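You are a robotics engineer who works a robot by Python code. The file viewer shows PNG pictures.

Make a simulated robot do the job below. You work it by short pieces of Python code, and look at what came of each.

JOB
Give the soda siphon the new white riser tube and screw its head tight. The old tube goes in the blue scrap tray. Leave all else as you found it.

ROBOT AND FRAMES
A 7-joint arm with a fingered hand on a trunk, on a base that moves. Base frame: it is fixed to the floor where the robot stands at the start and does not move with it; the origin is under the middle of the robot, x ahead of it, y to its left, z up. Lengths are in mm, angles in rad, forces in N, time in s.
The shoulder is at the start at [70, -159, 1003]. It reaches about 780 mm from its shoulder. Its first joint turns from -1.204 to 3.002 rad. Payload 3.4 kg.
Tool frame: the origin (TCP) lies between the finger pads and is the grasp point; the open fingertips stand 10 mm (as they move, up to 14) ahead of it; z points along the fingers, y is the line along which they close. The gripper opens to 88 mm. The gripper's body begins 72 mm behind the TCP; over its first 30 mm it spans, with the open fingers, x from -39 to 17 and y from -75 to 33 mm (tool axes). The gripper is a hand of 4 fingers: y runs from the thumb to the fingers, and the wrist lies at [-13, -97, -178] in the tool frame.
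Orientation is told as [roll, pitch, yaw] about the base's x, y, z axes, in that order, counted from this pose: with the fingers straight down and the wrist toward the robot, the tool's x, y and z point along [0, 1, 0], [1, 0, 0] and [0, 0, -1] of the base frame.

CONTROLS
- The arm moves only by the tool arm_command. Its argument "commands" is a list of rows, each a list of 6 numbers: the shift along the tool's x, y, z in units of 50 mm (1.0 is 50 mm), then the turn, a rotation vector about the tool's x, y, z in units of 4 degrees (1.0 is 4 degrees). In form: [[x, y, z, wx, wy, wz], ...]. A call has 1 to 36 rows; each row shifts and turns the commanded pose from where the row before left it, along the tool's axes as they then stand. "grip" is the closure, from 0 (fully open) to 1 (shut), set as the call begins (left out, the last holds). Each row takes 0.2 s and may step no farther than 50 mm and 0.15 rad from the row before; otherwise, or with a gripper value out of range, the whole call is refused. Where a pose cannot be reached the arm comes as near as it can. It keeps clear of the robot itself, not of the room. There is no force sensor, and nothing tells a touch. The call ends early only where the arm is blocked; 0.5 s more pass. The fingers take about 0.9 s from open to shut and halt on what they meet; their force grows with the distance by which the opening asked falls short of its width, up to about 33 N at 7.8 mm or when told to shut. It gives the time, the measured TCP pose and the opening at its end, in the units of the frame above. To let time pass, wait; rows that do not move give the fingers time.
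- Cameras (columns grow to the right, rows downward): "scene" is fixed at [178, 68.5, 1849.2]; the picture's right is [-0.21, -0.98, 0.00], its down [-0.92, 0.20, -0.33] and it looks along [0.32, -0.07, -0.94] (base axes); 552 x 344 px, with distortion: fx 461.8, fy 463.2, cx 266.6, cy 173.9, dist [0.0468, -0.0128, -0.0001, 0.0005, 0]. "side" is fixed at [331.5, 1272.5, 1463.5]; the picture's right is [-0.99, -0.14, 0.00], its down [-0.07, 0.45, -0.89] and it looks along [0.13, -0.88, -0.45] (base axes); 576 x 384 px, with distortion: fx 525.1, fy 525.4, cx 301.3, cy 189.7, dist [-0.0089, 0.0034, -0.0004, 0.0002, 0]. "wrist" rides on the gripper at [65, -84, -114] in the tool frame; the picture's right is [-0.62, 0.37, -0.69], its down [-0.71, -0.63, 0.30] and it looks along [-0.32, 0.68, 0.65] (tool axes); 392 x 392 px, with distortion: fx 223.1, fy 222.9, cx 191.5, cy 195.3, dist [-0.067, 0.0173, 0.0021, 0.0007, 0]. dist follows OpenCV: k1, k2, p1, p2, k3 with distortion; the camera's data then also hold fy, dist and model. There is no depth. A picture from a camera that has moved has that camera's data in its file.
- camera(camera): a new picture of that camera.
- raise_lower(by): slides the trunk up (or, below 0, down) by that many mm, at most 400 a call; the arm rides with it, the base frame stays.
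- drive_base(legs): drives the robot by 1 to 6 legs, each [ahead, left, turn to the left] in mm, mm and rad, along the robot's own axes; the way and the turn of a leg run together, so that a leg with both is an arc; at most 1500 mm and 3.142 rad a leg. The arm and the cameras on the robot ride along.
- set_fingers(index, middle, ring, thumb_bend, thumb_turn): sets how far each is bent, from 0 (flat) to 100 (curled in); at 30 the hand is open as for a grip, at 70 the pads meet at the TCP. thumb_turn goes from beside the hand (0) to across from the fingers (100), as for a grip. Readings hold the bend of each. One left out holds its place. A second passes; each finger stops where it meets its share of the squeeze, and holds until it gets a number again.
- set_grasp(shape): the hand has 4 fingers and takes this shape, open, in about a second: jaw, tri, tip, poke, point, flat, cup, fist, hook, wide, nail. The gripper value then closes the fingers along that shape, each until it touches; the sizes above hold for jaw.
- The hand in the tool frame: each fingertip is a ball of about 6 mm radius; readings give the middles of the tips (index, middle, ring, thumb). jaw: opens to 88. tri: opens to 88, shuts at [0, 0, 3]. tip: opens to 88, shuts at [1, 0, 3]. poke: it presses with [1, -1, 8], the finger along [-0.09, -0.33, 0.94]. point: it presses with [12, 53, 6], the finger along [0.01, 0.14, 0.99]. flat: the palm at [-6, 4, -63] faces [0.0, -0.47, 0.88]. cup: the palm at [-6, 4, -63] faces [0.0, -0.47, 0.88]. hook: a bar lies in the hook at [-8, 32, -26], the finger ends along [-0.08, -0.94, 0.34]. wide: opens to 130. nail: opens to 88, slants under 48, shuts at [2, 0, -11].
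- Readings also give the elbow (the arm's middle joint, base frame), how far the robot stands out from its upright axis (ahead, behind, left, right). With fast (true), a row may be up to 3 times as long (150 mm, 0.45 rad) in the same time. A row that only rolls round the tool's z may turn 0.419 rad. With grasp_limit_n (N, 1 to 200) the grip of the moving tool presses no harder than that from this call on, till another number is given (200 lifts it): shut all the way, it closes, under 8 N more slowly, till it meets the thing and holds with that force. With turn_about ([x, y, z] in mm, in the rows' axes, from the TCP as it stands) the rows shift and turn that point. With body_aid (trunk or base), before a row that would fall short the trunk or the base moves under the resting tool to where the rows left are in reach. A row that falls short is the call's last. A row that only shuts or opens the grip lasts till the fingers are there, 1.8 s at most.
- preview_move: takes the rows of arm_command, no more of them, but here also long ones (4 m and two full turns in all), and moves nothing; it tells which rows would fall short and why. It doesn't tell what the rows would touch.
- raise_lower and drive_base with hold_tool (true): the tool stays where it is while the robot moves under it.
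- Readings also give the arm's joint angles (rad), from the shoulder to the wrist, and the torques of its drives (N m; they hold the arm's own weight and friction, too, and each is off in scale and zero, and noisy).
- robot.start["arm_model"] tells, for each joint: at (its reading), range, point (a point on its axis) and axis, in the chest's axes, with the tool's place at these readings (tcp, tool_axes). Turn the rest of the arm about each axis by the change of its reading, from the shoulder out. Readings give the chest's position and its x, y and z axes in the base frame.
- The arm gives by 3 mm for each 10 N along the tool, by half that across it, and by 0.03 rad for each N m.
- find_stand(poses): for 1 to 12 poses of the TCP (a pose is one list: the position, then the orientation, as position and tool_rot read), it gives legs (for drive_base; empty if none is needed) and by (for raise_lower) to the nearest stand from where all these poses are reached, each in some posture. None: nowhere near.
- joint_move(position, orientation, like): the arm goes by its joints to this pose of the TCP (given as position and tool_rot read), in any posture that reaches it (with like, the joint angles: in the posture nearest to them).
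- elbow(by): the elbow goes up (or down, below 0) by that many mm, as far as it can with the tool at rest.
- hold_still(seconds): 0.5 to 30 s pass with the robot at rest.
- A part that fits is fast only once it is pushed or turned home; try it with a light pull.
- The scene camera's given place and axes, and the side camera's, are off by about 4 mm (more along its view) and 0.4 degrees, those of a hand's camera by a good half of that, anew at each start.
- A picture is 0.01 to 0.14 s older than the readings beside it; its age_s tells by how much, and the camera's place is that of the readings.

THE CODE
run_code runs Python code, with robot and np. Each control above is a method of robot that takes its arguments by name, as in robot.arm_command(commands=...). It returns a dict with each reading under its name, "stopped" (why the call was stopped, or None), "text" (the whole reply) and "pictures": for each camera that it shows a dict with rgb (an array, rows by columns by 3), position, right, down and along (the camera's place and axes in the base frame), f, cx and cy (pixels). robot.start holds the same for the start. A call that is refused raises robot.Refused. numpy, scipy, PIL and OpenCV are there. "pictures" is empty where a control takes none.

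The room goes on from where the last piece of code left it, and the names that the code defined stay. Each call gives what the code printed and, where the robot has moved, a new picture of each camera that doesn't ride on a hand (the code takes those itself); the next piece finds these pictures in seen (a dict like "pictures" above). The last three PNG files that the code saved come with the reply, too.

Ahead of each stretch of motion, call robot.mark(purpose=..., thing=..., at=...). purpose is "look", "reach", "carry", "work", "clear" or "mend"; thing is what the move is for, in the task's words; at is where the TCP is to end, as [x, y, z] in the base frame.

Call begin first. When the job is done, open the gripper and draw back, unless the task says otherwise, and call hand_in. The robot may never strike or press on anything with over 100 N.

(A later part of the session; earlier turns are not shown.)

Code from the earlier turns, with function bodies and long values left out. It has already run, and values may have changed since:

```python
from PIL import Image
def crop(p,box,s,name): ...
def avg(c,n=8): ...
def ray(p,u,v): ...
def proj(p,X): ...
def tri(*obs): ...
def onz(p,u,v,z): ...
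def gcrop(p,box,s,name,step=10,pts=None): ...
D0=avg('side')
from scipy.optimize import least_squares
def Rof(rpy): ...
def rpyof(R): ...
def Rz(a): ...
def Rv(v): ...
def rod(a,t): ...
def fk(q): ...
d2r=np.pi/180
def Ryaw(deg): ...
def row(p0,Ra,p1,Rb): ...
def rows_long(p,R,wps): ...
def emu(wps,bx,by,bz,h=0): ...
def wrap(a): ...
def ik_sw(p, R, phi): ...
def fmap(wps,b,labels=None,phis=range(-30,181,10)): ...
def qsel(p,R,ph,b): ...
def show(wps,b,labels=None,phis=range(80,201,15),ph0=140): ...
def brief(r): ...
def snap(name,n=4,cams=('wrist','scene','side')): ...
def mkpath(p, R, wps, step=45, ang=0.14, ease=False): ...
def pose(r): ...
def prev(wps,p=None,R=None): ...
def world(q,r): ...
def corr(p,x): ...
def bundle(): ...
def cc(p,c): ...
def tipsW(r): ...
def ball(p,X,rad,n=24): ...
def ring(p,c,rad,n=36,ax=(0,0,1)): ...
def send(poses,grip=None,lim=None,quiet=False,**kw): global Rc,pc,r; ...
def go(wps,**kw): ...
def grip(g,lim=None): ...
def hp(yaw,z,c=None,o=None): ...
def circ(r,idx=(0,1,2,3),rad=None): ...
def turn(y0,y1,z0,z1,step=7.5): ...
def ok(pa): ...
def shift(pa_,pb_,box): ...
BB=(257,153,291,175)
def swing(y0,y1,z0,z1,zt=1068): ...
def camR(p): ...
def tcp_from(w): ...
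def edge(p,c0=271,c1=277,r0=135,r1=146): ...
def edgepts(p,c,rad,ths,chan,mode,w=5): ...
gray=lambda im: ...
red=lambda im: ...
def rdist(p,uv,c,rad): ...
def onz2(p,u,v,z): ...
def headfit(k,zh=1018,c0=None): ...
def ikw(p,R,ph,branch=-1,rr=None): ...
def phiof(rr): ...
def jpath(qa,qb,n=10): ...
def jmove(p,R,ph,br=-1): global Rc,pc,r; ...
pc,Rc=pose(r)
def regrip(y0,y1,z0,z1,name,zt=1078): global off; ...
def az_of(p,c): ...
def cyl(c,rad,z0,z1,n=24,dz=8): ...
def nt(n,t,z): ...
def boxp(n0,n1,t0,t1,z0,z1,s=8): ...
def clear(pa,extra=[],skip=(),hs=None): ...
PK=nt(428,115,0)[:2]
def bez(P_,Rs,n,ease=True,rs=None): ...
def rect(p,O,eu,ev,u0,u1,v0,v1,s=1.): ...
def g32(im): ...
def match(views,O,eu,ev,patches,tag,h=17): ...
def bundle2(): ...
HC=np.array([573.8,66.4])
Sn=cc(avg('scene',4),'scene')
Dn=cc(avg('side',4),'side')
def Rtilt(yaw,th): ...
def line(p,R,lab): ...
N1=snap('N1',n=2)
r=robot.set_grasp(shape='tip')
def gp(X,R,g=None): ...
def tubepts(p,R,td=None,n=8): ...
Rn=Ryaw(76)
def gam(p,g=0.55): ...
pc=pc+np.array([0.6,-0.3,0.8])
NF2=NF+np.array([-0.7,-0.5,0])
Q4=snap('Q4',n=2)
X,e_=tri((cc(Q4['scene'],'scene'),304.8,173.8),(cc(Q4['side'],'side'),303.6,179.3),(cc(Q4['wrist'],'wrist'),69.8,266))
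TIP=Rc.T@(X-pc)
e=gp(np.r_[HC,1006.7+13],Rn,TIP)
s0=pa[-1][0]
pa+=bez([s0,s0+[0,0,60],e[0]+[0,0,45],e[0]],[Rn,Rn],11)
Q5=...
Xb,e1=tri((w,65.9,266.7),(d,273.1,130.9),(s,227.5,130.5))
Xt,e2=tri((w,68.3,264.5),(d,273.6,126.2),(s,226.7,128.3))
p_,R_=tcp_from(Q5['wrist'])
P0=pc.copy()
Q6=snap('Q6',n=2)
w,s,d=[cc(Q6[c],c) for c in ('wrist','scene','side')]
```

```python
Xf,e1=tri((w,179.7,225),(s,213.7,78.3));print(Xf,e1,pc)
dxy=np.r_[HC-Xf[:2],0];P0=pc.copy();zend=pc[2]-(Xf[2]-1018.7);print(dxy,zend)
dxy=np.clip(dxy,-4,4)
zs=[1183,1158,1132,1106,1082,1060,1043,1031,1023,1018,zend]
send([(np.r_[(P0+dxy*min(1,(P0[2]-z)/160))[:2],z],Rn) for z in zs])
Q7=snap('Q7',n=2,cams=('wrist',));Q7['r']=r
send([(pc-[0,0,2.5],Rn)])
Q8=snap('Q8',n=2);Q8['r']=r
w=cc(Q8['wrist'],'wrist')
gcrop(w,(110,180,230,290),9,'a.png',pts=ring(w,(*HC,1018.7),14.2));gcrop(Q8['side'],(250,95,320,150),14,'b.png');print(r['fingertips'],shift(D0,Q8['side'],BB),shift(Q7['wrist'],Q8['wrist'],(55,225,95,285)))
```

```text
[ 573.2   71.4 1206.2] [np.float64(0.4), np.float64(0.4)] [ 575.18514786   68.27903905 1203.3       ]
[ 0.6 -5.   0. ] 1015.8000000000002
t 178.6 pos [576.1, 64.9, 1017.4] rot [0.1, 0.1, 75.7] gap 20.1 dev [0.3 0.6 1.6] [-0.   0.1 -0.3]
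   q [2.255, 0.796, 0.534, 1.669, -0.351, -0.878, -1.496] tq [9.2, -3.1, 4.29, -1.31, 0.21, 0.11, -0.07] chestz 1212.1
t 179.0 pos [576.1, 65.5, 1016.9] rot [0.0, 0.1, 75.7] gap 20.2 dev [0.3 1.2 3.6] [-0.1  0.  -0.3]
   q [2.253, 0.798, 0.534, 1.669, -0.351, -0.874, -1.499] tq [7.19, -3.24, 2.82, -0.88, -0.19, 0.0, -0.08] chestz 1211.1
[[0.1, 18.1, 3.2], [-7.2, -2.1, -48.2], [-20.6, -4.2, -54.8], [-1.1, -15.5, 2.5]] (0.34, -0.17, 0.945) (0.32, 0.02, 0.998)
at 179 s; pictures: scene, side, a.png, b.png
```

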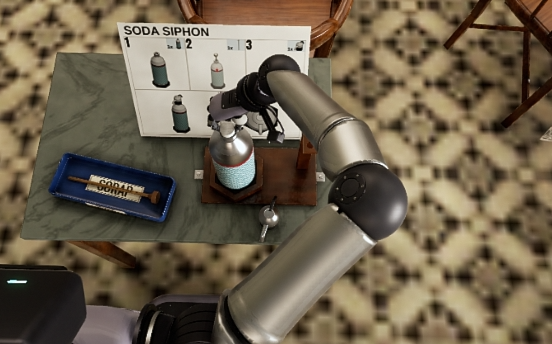

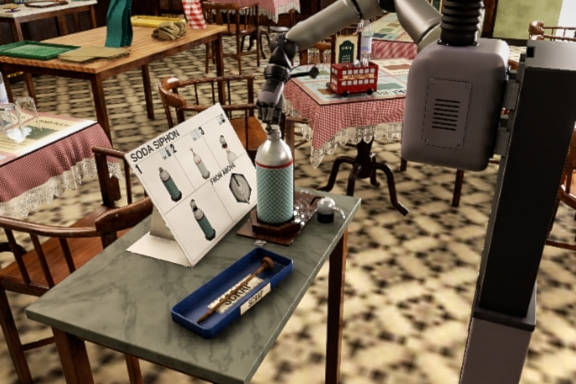

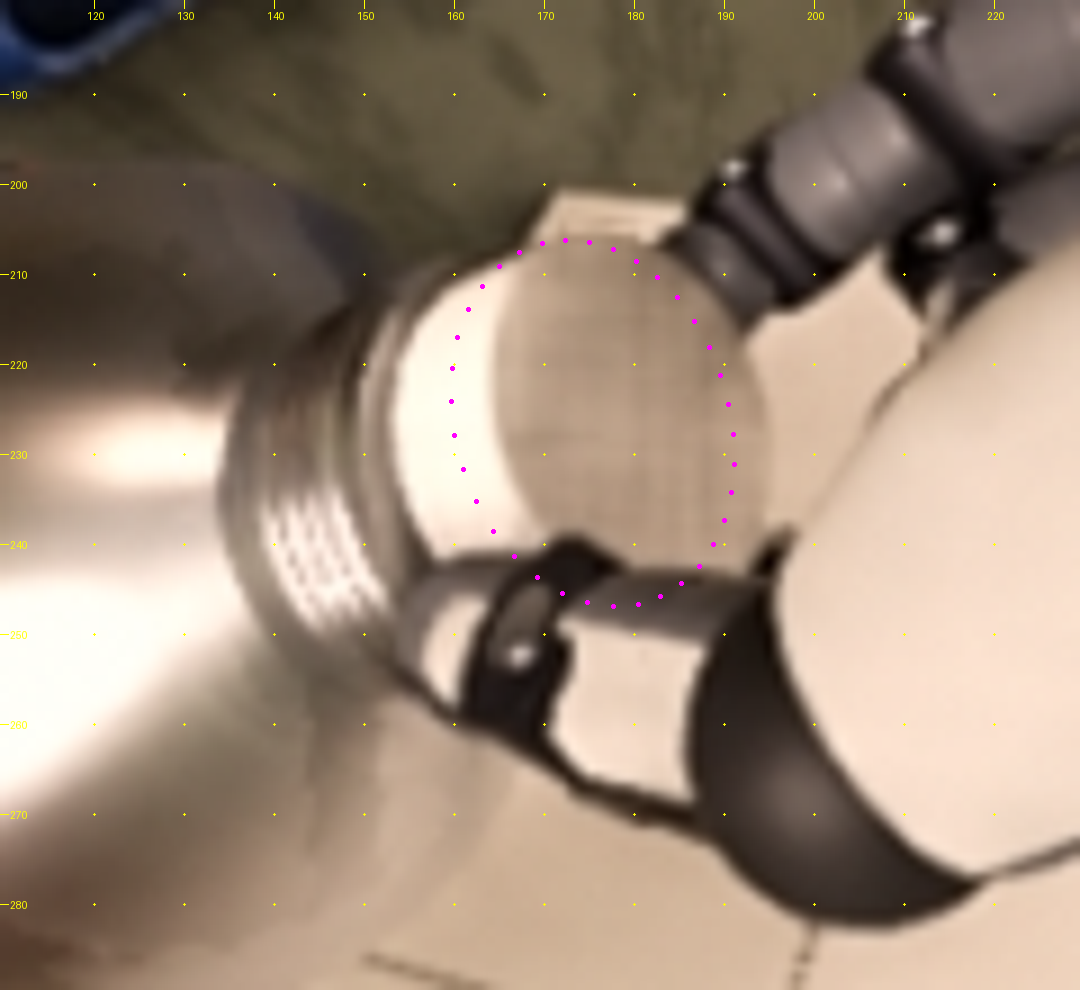

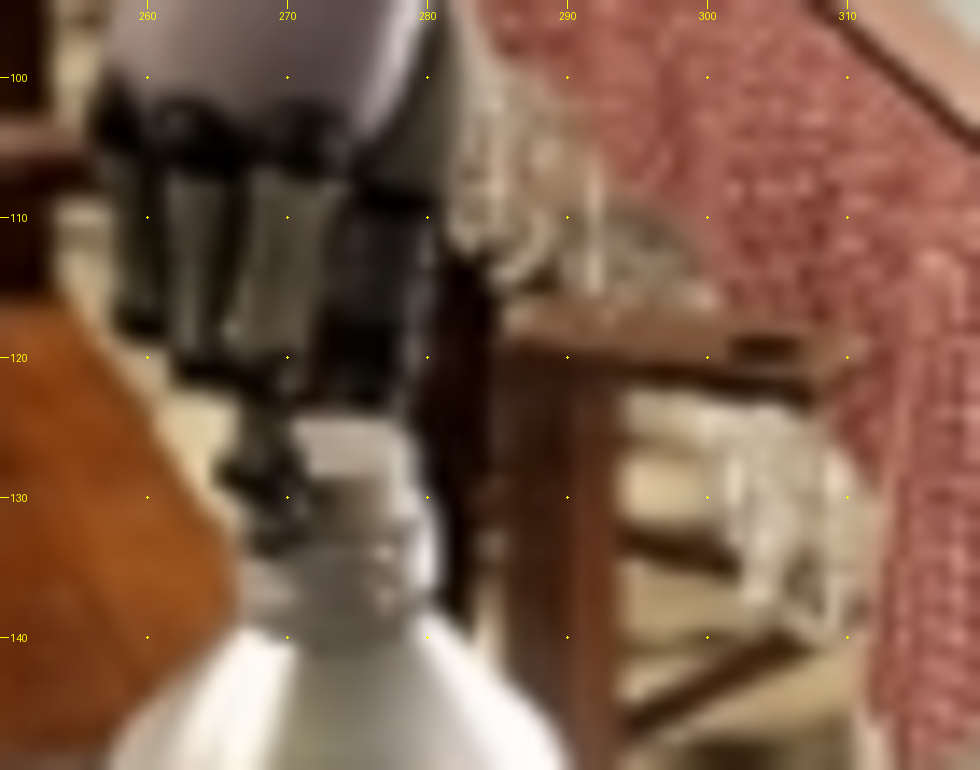

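```python
robot.mark(purpose='clear',thing='new white riser tube',at=list(pc+[-25,-10,45]))
P0=pc.copy()
send([(P0+[0,0,2.5],Rn)]*3+[(P0+[0,0,14],Rn),(P0+[-6,-2,32],Rn),(P0+[-25,-10,46],Rn)],grip=0.35)
Q9=snap('Q9',n=4);Q9['r']=r
w,s,d=[cc(Q9[c],c) for c in ('wrist','scene','side')]
gcrop(w,(110,200,200,290),10,'a.png',pts=np.vstack([ring(w,(*HC,1018.7),14.2),ring(w,(*HC,1006.7),14.2)]))
M=Image.new('RGB',(1200,1200))
for i,(p,box) in enumerate([(Dn,(258,116,288,146)),(d,(258,116,288,146)),(Sn,(213,115,243,145)),(s,(213,115,243,145))]):
    gcrop(p,box,20,'t.png',pts=ring(p,(*HC,1018.7),14.2,16));M.paste(Image.open('t.png'),((i%2)*600,(i//2)*600))
import os;os.remove('t.png');M.save('b.png')
```

```text
t 180.7 pos [550.8, 56.4, 1058.8] rot [0.0, 0.1, 75.7] gap 59.2 dev [ 0.   2.1 -0.5] [-0.1  0.  -0.3]
   q [2.44, 0.873, 0.471, 1.758, -0.386, -0.955, -1.435] tq [9.33, -4.93, 4.8, -1.94, 0.38, -0.07, 0.06] chestz 1211.0
at 181 s; pictures: scene, side, a.png, b.png
```

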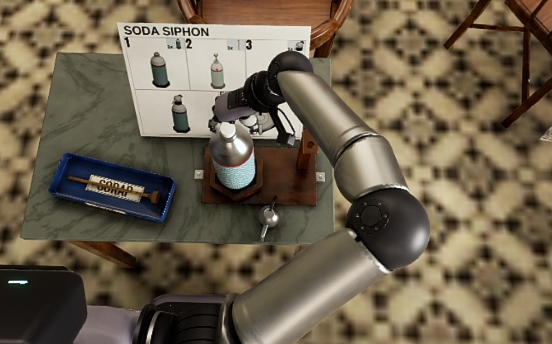

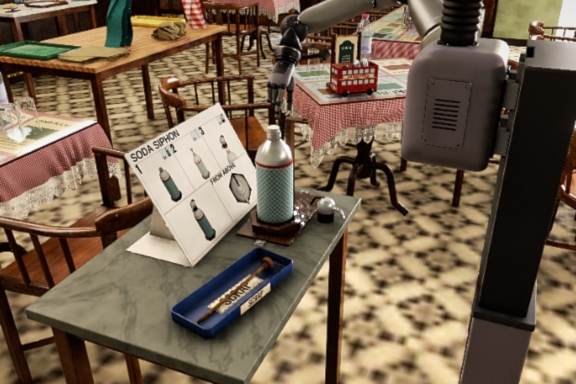

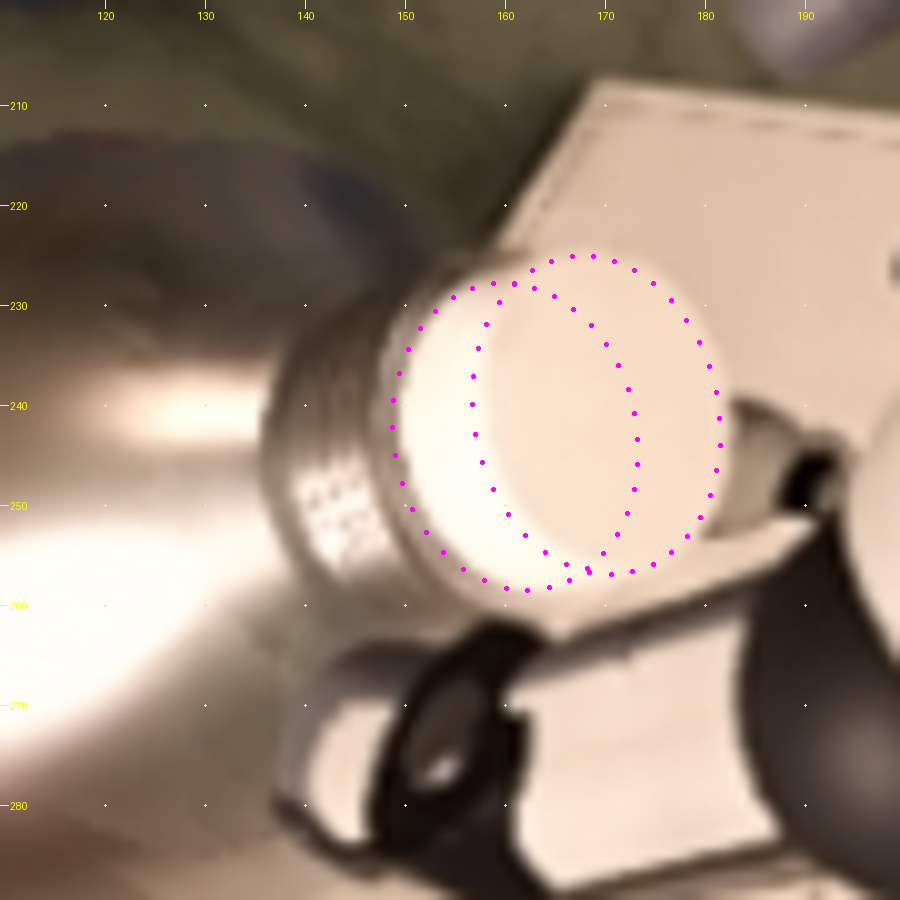

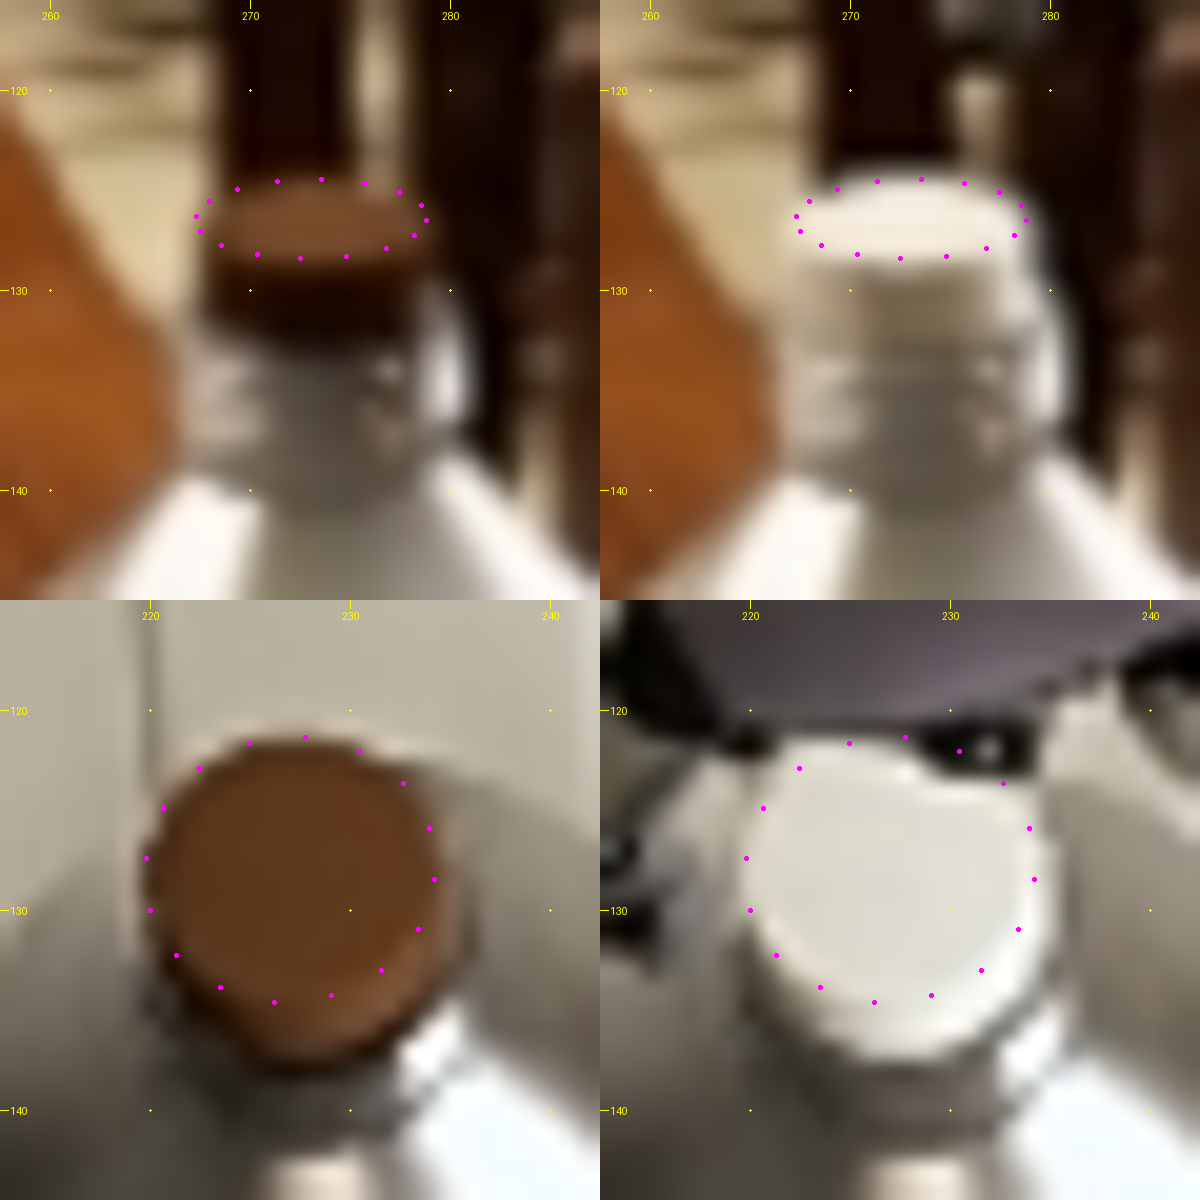

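```python
wn=cc(N1['wrist'],'wrist')
gcrop(wn,(60,190,190,310),8,'a.png',pts=ring(wn,(*PK,804),11.5,16));gcrop(s,(245,195,295,250),16,'b.png',pts=ring(s,(*PK,804),11.5,12));gcrop(d,(305,188,355,230),18,'c.png',pts=ring(d,(*PK,804),11.5,12))
```

```text
at 181 s; pictures: a.png, b.png, c.png
```

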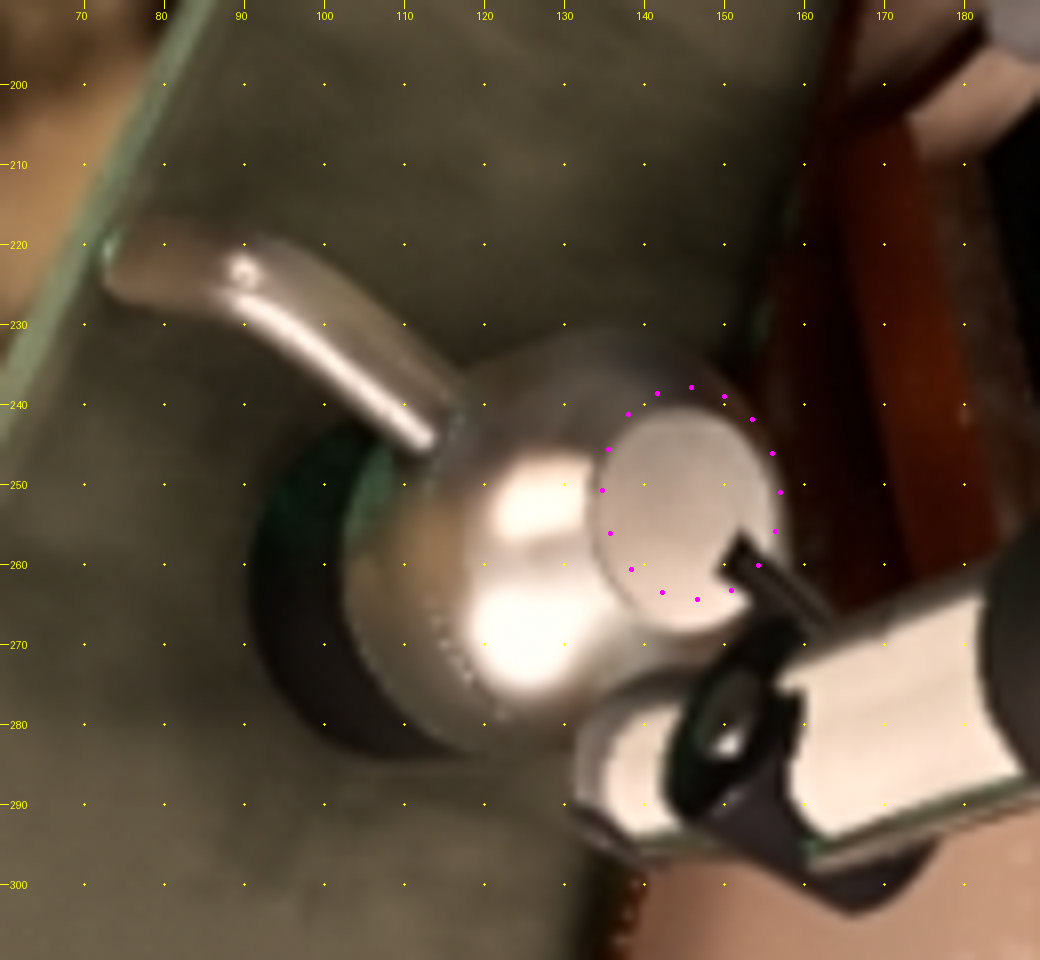

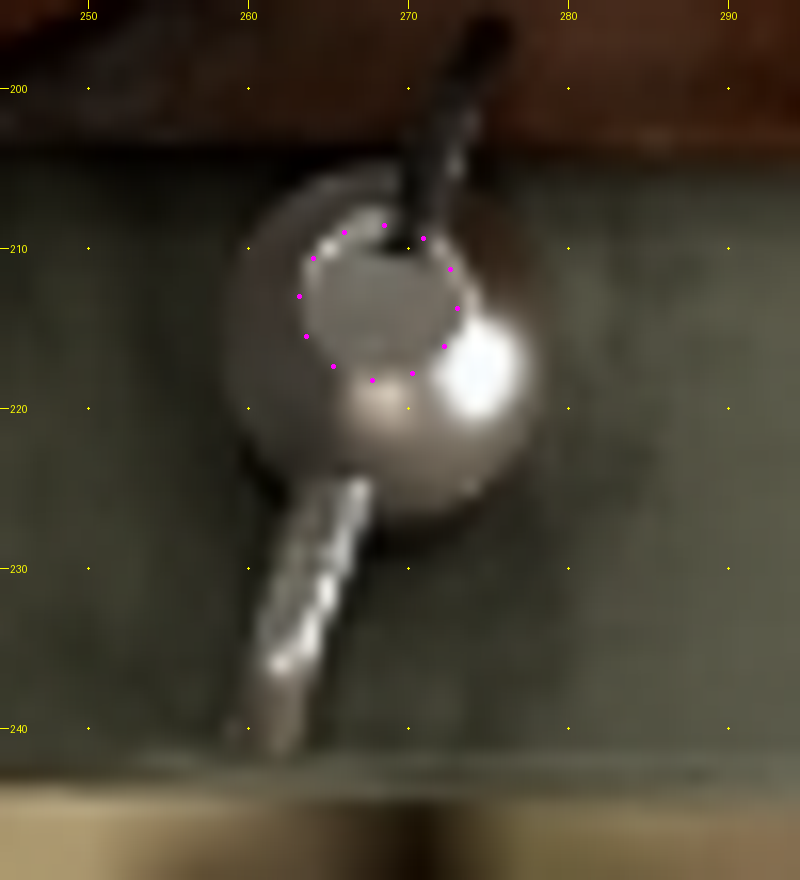

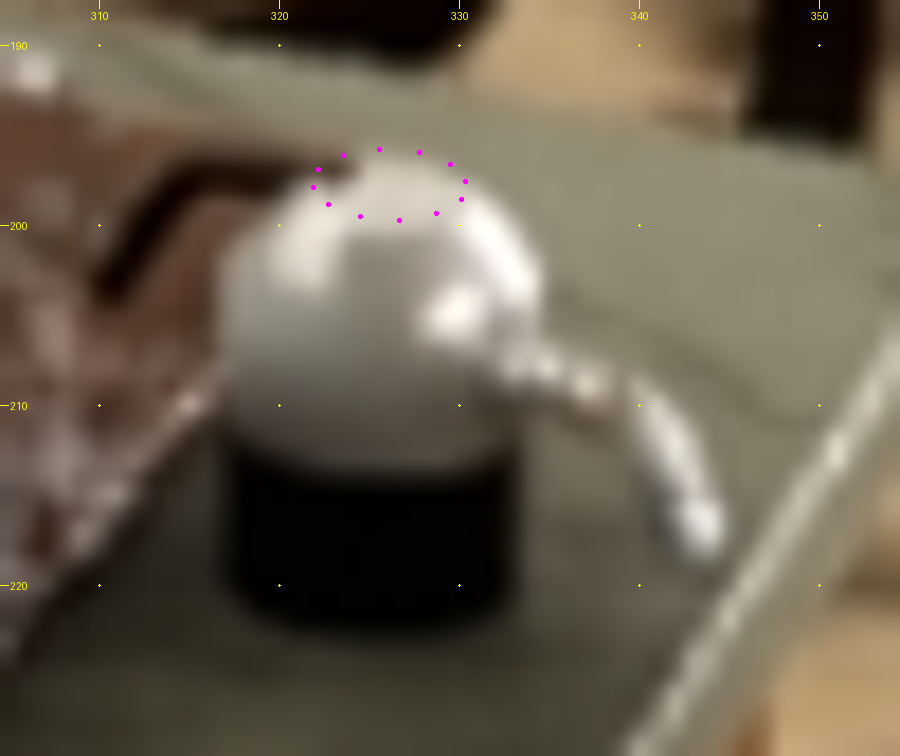

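```python
Xh,e1=tri((wn,144.7,254.3),(s,268.4,213.2),(d,326,198.4));print(Xh,e1)
PK=Xh[:2].copy();off=np.array([-1.3,0,0])
pe,Re=hp(60,774.5,PK)
robot.mark(purpose='reach',thing='siphon head',at=list(pe))
pa=bez([pc,[455,15,1090],[pe[0]-5,pe[1],1000],pe+[0,0,45]],[Rc,Re,Re],12,rs=[0,.6,1])+[(pe+[0,0,z],Re) for z in (25,10,0)]
clear(pa,skip=('head',))
if ok(pa):
    r=robot.set_grasp(shape='jaw')
    send(pa,grip=0.2);print(r['fingertips'],phiof(r))
    U1=snap('U1',n=2,cams=('wrist','side'));U1['r']=r
    w=cc(U1['wrist'],'wrist');p_,R_=tcp_from(U1['wrist']);print((p_-pc).round(1))
    gcrop(w,(90,160,250,310),7,'a.png',pts=np.vstack([ring(w,(*PK,734.7),22.5),ring(w,(*PK,764),23.3),ring(w,(*PK,Xh[2]),11.8)]))
```

```text
[443.9  10.9 800.9] [np.float64(0.8), np.float64(0.9), np.float64(0.3)]
max step 34.9 0.051
{'bottle': (28, 14, (-28, 50, -30)), 'stand': (42, 10, (-13, -64, -134)), 'newtube': (48, 9, (-13, -64, -134)), 'card': (176, 14, (-23, 50, 0)), 'tray': (190, 14, (5, 50, 0)), 'table': (34, 14)}
t 185.3 pos [440.7, 11.6, 774.6] rot [0.2, 0.3, 60.0] gap 70.1 dev [-2.1  0.   0.1] [-0.2  0.3 -0. ]
   q [1.597, 1.173, 0.599, 1.744, -0.475, -0.363, -1.812] tq [6.29, -0.12, 3.92, 0.58, 0.26, -0.09, -0.03] chestz 1212.2
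[[5.0, 41.3, 2.9], [-9.8, 41.3, 3.0], [-23.0, 41.9, 0.1], [0.0, -41.0, 3.4]] 131.52443378877902
[-1.6 -0.9  0.4]
at 185 s; pictures: scene, side, a.png
```

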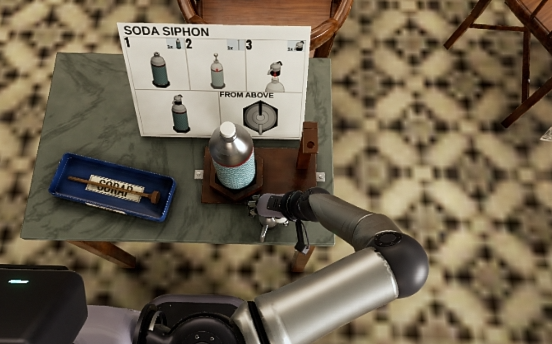

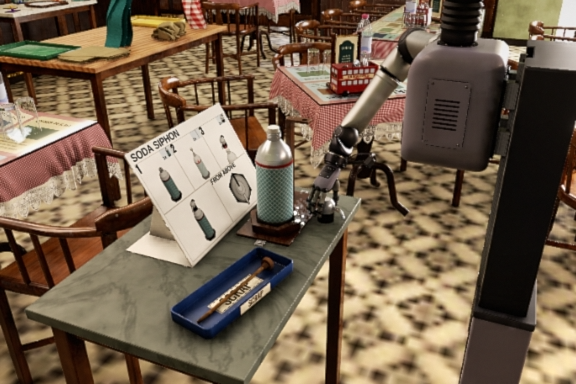

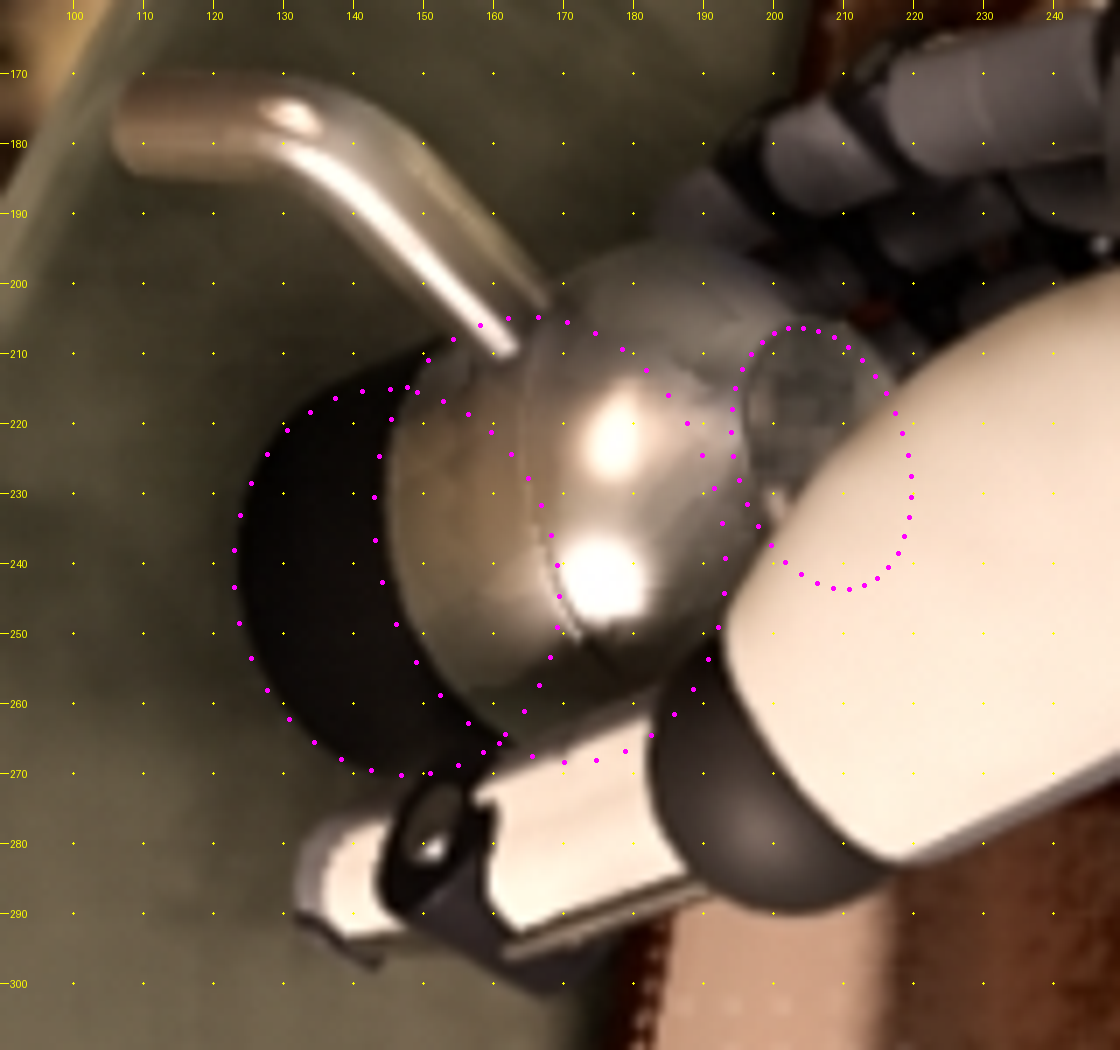

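```python
r=robot.set_fingers(index=70,middle=70,thumb_bend=70);brief(r);circ(r,idx=(0,1,3),rad=26.8)
U2=snap('U2',n=2,cams=('wrist','side'));U2['r']=r
w=cc(U2['wrist'],'wrist')
gcrop(w,(90,160,250,310),7,'a.png',pts=np.vstack([ring(w,(*PK,734.7),22.5),ring(w,(*PK,764),23.3),ring(w,(*PK,Xh[2]),11.8)]))
print(shift(U1['wrist'],U2['wrist'],(102,166,160,200)))
```

```text
t 186.6 stopped None pos [442.0, 12.7, 777.4] rot [-0.1  0.3 59.9] gap 37.1 bend [43.0, 42.0, 37.0, 69.0, 100.0]
  q [1.607, 1.175, 0.592, 1.749, -0.48, -0.361, -1.805] elbow [239.0, -119.1, 1192.7] base [148.8, 322.0, -0.241] chest [148.8, 322.8, 1211.9]
tips [[10.5, 31.4, 7.0], [-11.9, 34.1, 9.2], [-23.0, 41.9, 0.1], [-1.3, -19.0, 5.4]] 
 circle [-3.4  8.3 25. ] res [0.2 0.4 0.5] world [449.   18.2 777.4]
(6.63, -1.98, 0.979)
at 187 s; pictures: scene, side, a.png
```

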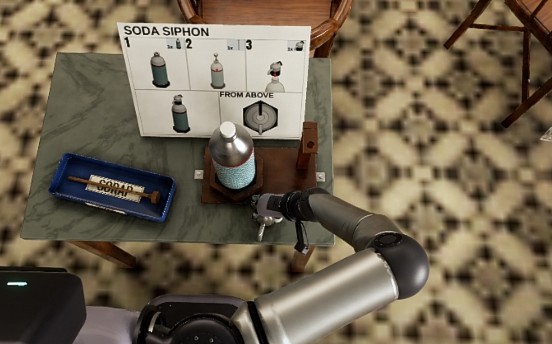

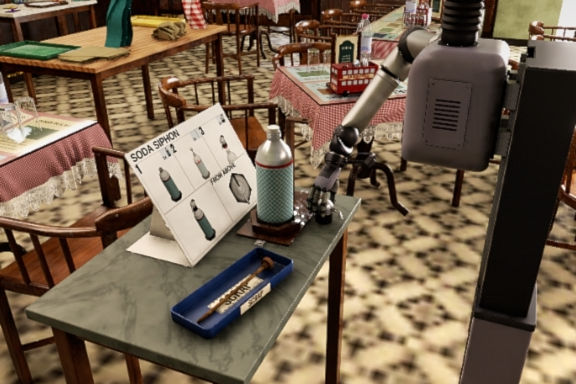

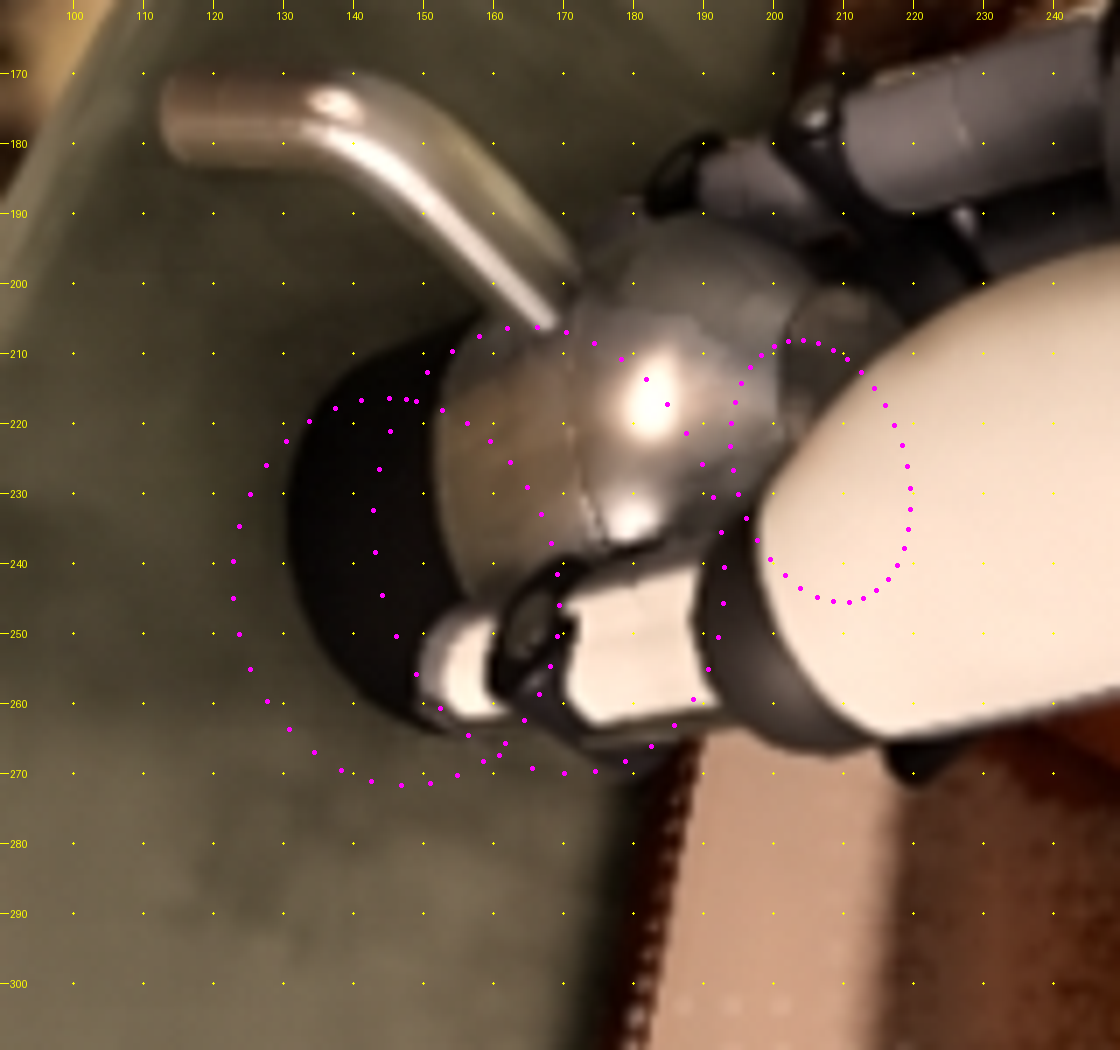

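```python
robot.mark(purpose='carry',thing='siphon head',at=[574,60,1036])
P0=pc.copy()
send([(P0+[0,0,z],Rc) for z in (4,10,20,33)]);circ(r,idx=(0,1,3),rad=26.8);print(r['bend'])
U3=snap('U3',n=3);U3['r']=r
print(shift(U2['wrist'],U3['wrist'],(108,166,165,200)),shift(U2['wrist'],U3['wrist'],(135,210,175,240)))
gcrop(U3['wrist'],(90,160,250,310),7,'a.png');gcrop(U3['side'],(295,165,360,230),14,'b.png')
```

```text
t 187.8 pos [442.3, 11.7, 808.3] rot [0.1, 0.3, 59.9] gap 37.2 dev [-0.5  0.1  0.8] [-0.2  0.2 -0.1]
   q [1.831, 1.213, 0.44, 1.841, -0.576, -0.387, -1.681] tq [7.53, -2.13, 3.97, 1.24, 0.22, -0.23, 0.04] chestz 1212.3
tips [[10.5, 31.4, 7.0], [-11.8, 35.0, 9.0], [-23.0, 41.9, 0.1], [-6.0, -16.2, 5.2]] 
 circle [-4.7  9.7 25. ] res [-0.3 -0.6 -0.8] world [451.3  17.8 808.2]
[43.0, 40.0, 37.0, 69.0, 100.0]
(0.06, 5.53, 0.896) (3.0, 2.56, 0.987)
at 188 s; pictures: scene, side, a.png, b.png
```

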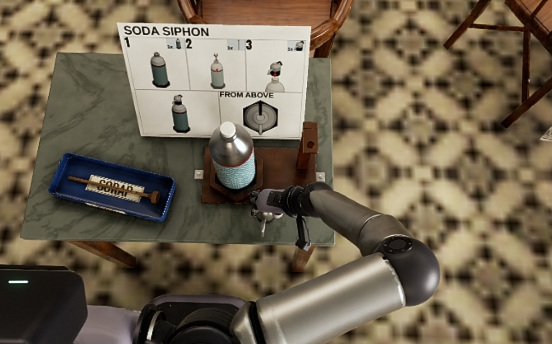

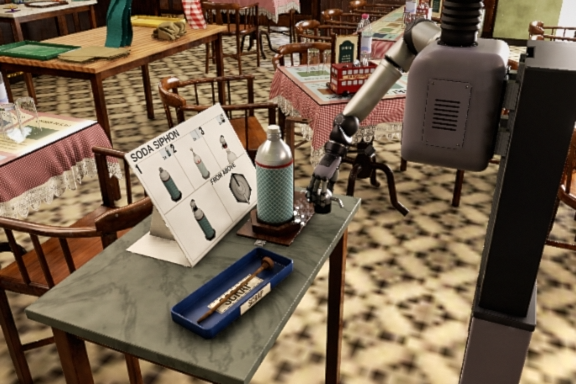

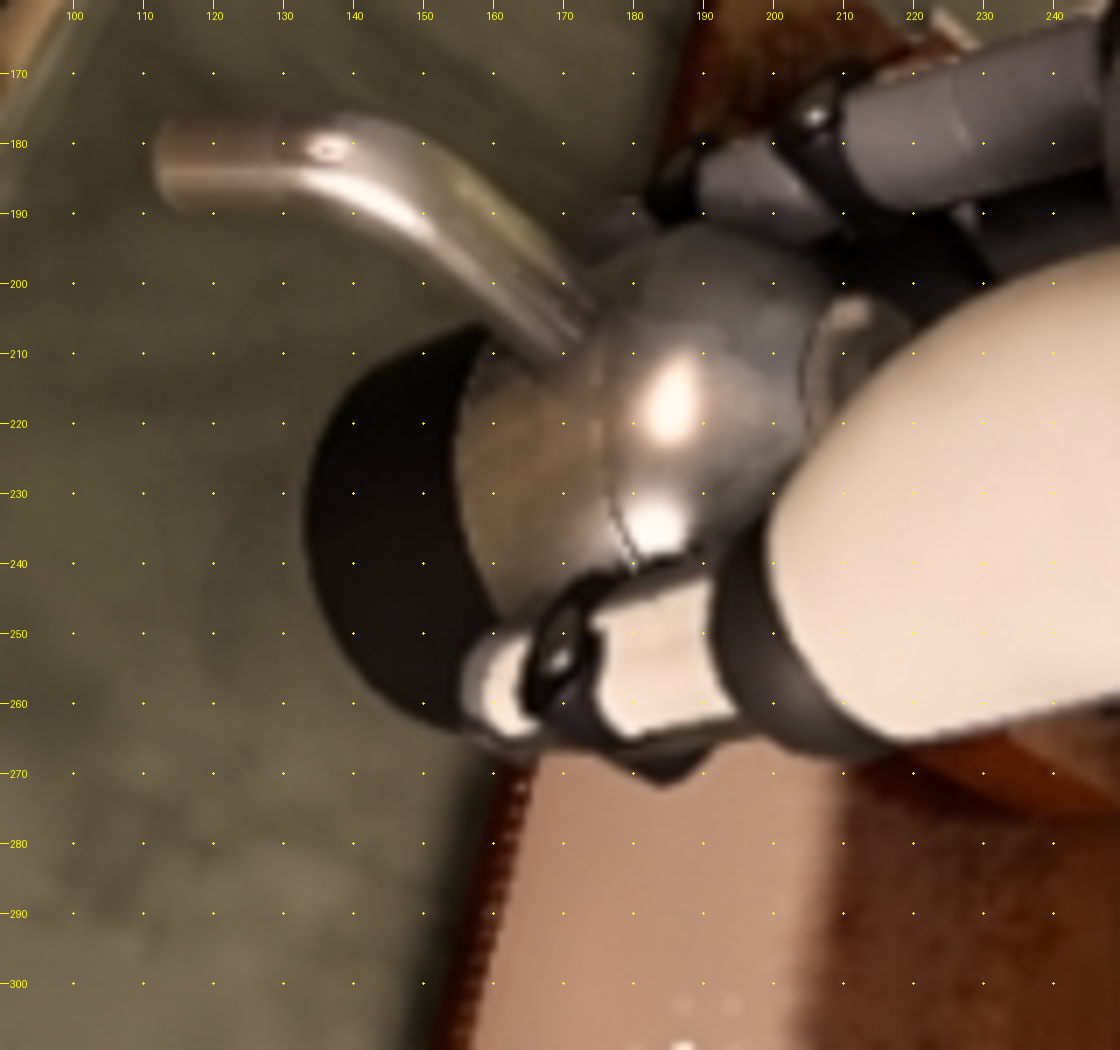

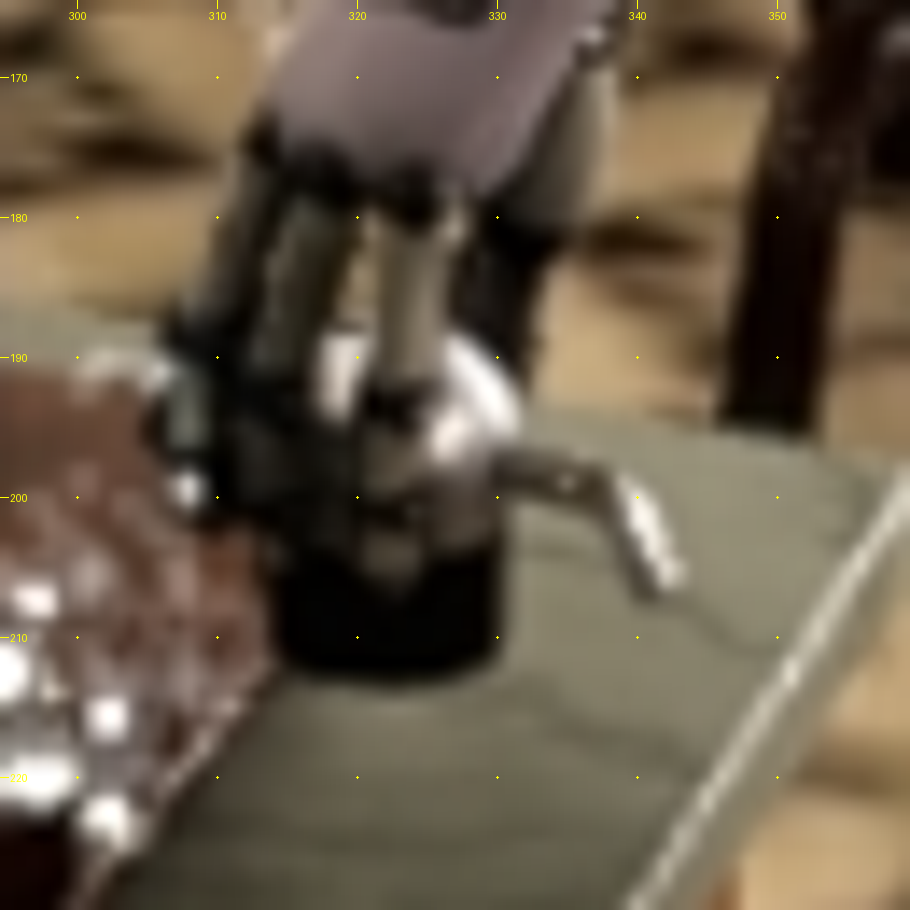

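```python
r=robot.hold_still(seconds=1.5);circ(r,idx=(0,1,3),rad=26.8)
U4=snap('U4',n=4);U4['r']=r
print(shift(U3['wrist'],U4['wrist'],(108,170,165,200)),shift(U3['wrist'],U4['wrist'],(130,210,175,240)),shift(U3['wrist'],U4['wrist'],(152,240,200,275)))
```

```text
tips [[10.5, 31.4, 7.0], [-11.8, 35.0, 9.0], [-23.0, 41.9, 0.1], [-6.0, -16.2, 5.2]] 
 circle [-4.7  9.7 25. ] res [-0.3 -0.6 -0.8] world [451.3  17.6 808. ]
(-0.22, -0.11, 0.997) (-0.0, 0.03, 0.999) (-0.02, 0.03, 0.999)
at 189 s; pictures: scene, side
```

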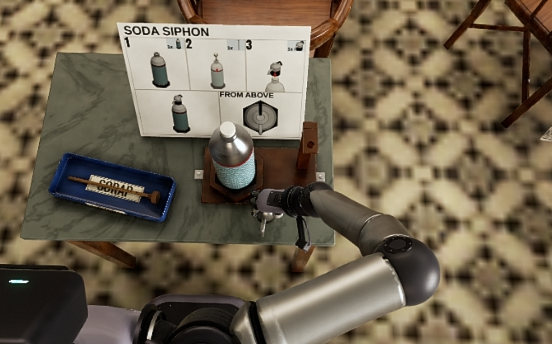

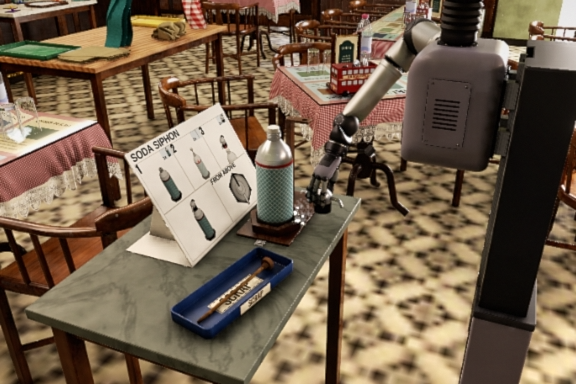

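```python
def toolcam(w0):
    # the wrist camera expressed in the tool frame
    p_,R_=tcp_from(w0);w=cc(w0,'wrist');q=dict(w);q['position']=R_.T@(w['position']-p_)
    for k in ('right','down','along'): q[k]=R_.T@w[k]
    return q
def basis(ax):
    a=np.array([1.,0,0])-ax*ax[0];a/=np.linalg.norm(a);return a,np.cross(ax,a)
def cdist(p,uv,c,ax,rad):
    out=[]
    for u,v in uv:
        o,d=ray(p,u,v);X=o+d*((c-o)@ax)/(d@ax);out.append(np.linalg.norm(X-c)-rad)
    return np.array(out)
def hedges(w0,c,zs=(40,10)):
    q=toolcam(w0);az=az_of(q,c)
    return q,edgepts(q,np.r_[c[:2],zs[0]],22.5,az+np.linspace(-0.75,1.25,24),gray,'rise',5),edgepts(q,np.r_[c[:2],zs[1]],23.3,az+np.linspace(-0.12,0.85,12),gray,'fall',5)
q1,a1,b1=hedges(U1['wrist'],np.array([-2.2,2.3]))
p_,R_=tcp_from(U1['wrist']);axu=R_.T@[0,0,-1.];zb=(R_.T@(np.r_[PK,734.7]-p_))[2]
so=least_squares(lambda x:np.r_[cdist(q1,a1,np.r_[x[:2],zb],axu,x[2]),cdist(q1,b1,np.r_[x[:2],zb]-axu*x[3],axu,23.2)],[-2,2,22.5,30],loss='soft_l1',f_scale=.2);print(zb,so.x.round(2),np.abs(so.fun).mean())
R1_,h2_=so.x[2:]
def hfit(S_,c,zs,idx=(0,1,3)):
    q,a,b_=hedges(S_['wrist'],np.array(c),zs);Tt=np.array(S_['r']['fingertips'])[list(idx)]
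    def un(x):
        ax=np.array([x[3],x[4],1]);return x[:3],ax/np.linalg.norm(ax)
    def f(x):
        c,ax=un(x);dd=Tt-c;dd-=np.outer(dd@ax,ax)
        return np.r_[cdist(q,a,c,ax,R1_)/.15,cdist(q,b_,c-ax*h2_,ax,23.2)/.2,(np.linalg.norm(dd,axis=1)-26.6)/0.6]
    so=least_squares(f,np.r_[c,zs[0],0,0],loss='soft_l1',x_scale=[1,1,1,.02,.02]);c,ax=un(so.x)
    print('rim centre',c.round(1),'tilt deg',(ax[:2]/d2r).round(1),'res',np.abs(so.fun).mean().round(2),'sd',(np.sqrt(np.diag(np.linalg.inv(so.jac.T@so.jac)))*[1,1,1,57,57]).round(1))
    gcrop(q,(100,170,240,290),8,'a.png',pts=np.vstack([a,b_,ring(q,c-ax*66.5,11.8,16,ax)]))
    return c,ax
cH,aH=hfit(U4,(-4.7,9.7),(41,11))
p_,R_=tcp_from(U4['wrist']);d=cc(U4['side'],'side');s=cc(U4['scene'],'scene')
gcrop(d,(295,175,355,225),16,'b.png',pts=np.vstack([ring(d,p_+R_@cH,R1_,20,R_@aH),ring(d,p_+R_@(cH-aH*h2_),23.2,20,R_@aH)]))
```

```text
40.23241655705668 [-3.28  3.9  24.04 27.76] 0.11624060275281739
rim centre [-6.  10.5 35.9] tilt deg [-1.3  0.6] res 0.41 sd [0.3 0.5 1.  0.3 0.4]
at 189 s; pictures: a.png, b.png
```

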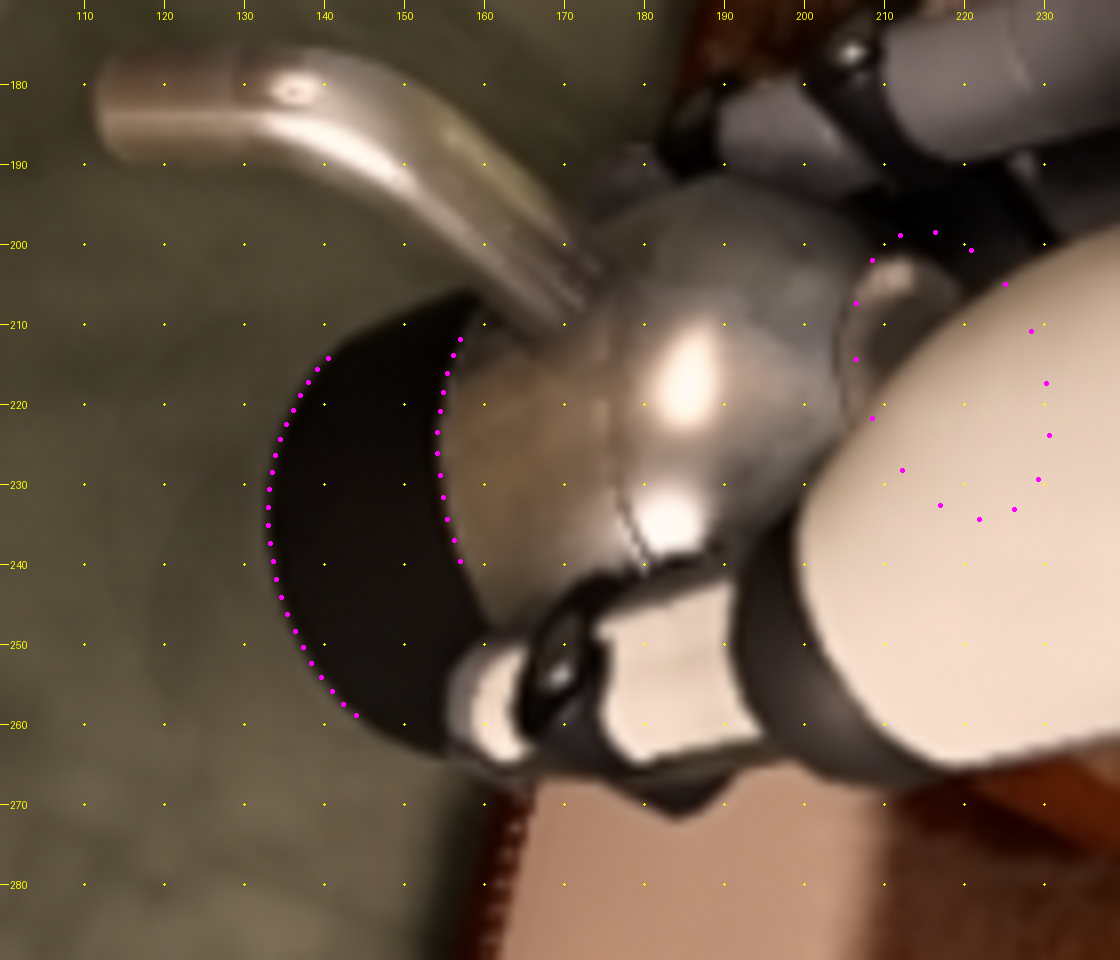

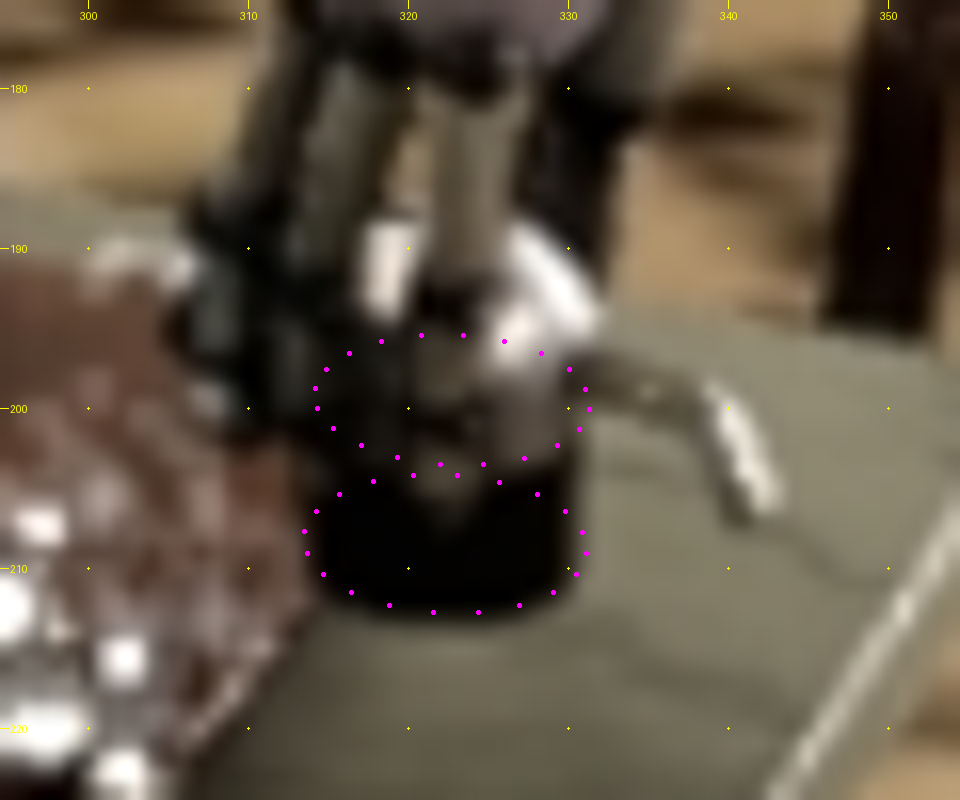

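```python
R1_=22.5
so=least_squares(lambda x:np.r_[cdist(q1,a1,np.r_[x[:2],zb],axu,R1_),cdist(q1,b1,np.r_[x[:2],zb]-axu*x[2],axu,23.2)],[-2,2,30],loss='soft_l1',f_scale=.2);print(so.x.round(2),np.abs(so.fun).mean());h2_=so.x[2]
cH,aH=hfit(U4,(-4.7,9.7),(41,11))
gcrop(d,(295,175,355,225),16,'b.png',pts=np.vstack([ring(d,p_+R_@cH,R1_,20,R_@aH),ring(d,p_+R_@(cH-aH*h2_),23.2,20,R_@aH)]))
# spout heading in the tool frame
q=toolcam(U4['wrist']);o,dd=ray(q,114.5,183);P_=o+dd*((cH[2]-26-o[2])/dd[2]);print(P_.round(1),np.degrees(np.arctan2(P_[1]-cH[1],P_[0]-cH[0])))
o,dd=ray(q1,108,178);P_=o+dd*((40.2-26-o[2])/dd[2]);print(P_.round(1),np.degrees(np.arctan2(P_[1]-so.x[1],P_[0]-so.x[0])))
```

```text
[-1.97  2.77 30.44] 0.20546111019774807
rim centre [-4.8  9.9 36.7] tilt deg [-0.6  1.4] res 0.65 sd [0.3 0.5 0.9 0.3 0.4]
[52.2 -0.7 10.7] -10.576859495913522
[57.1  0.7 14.2] -1.9757703197166567
at 189 s; pictures: a.png, b.png
```

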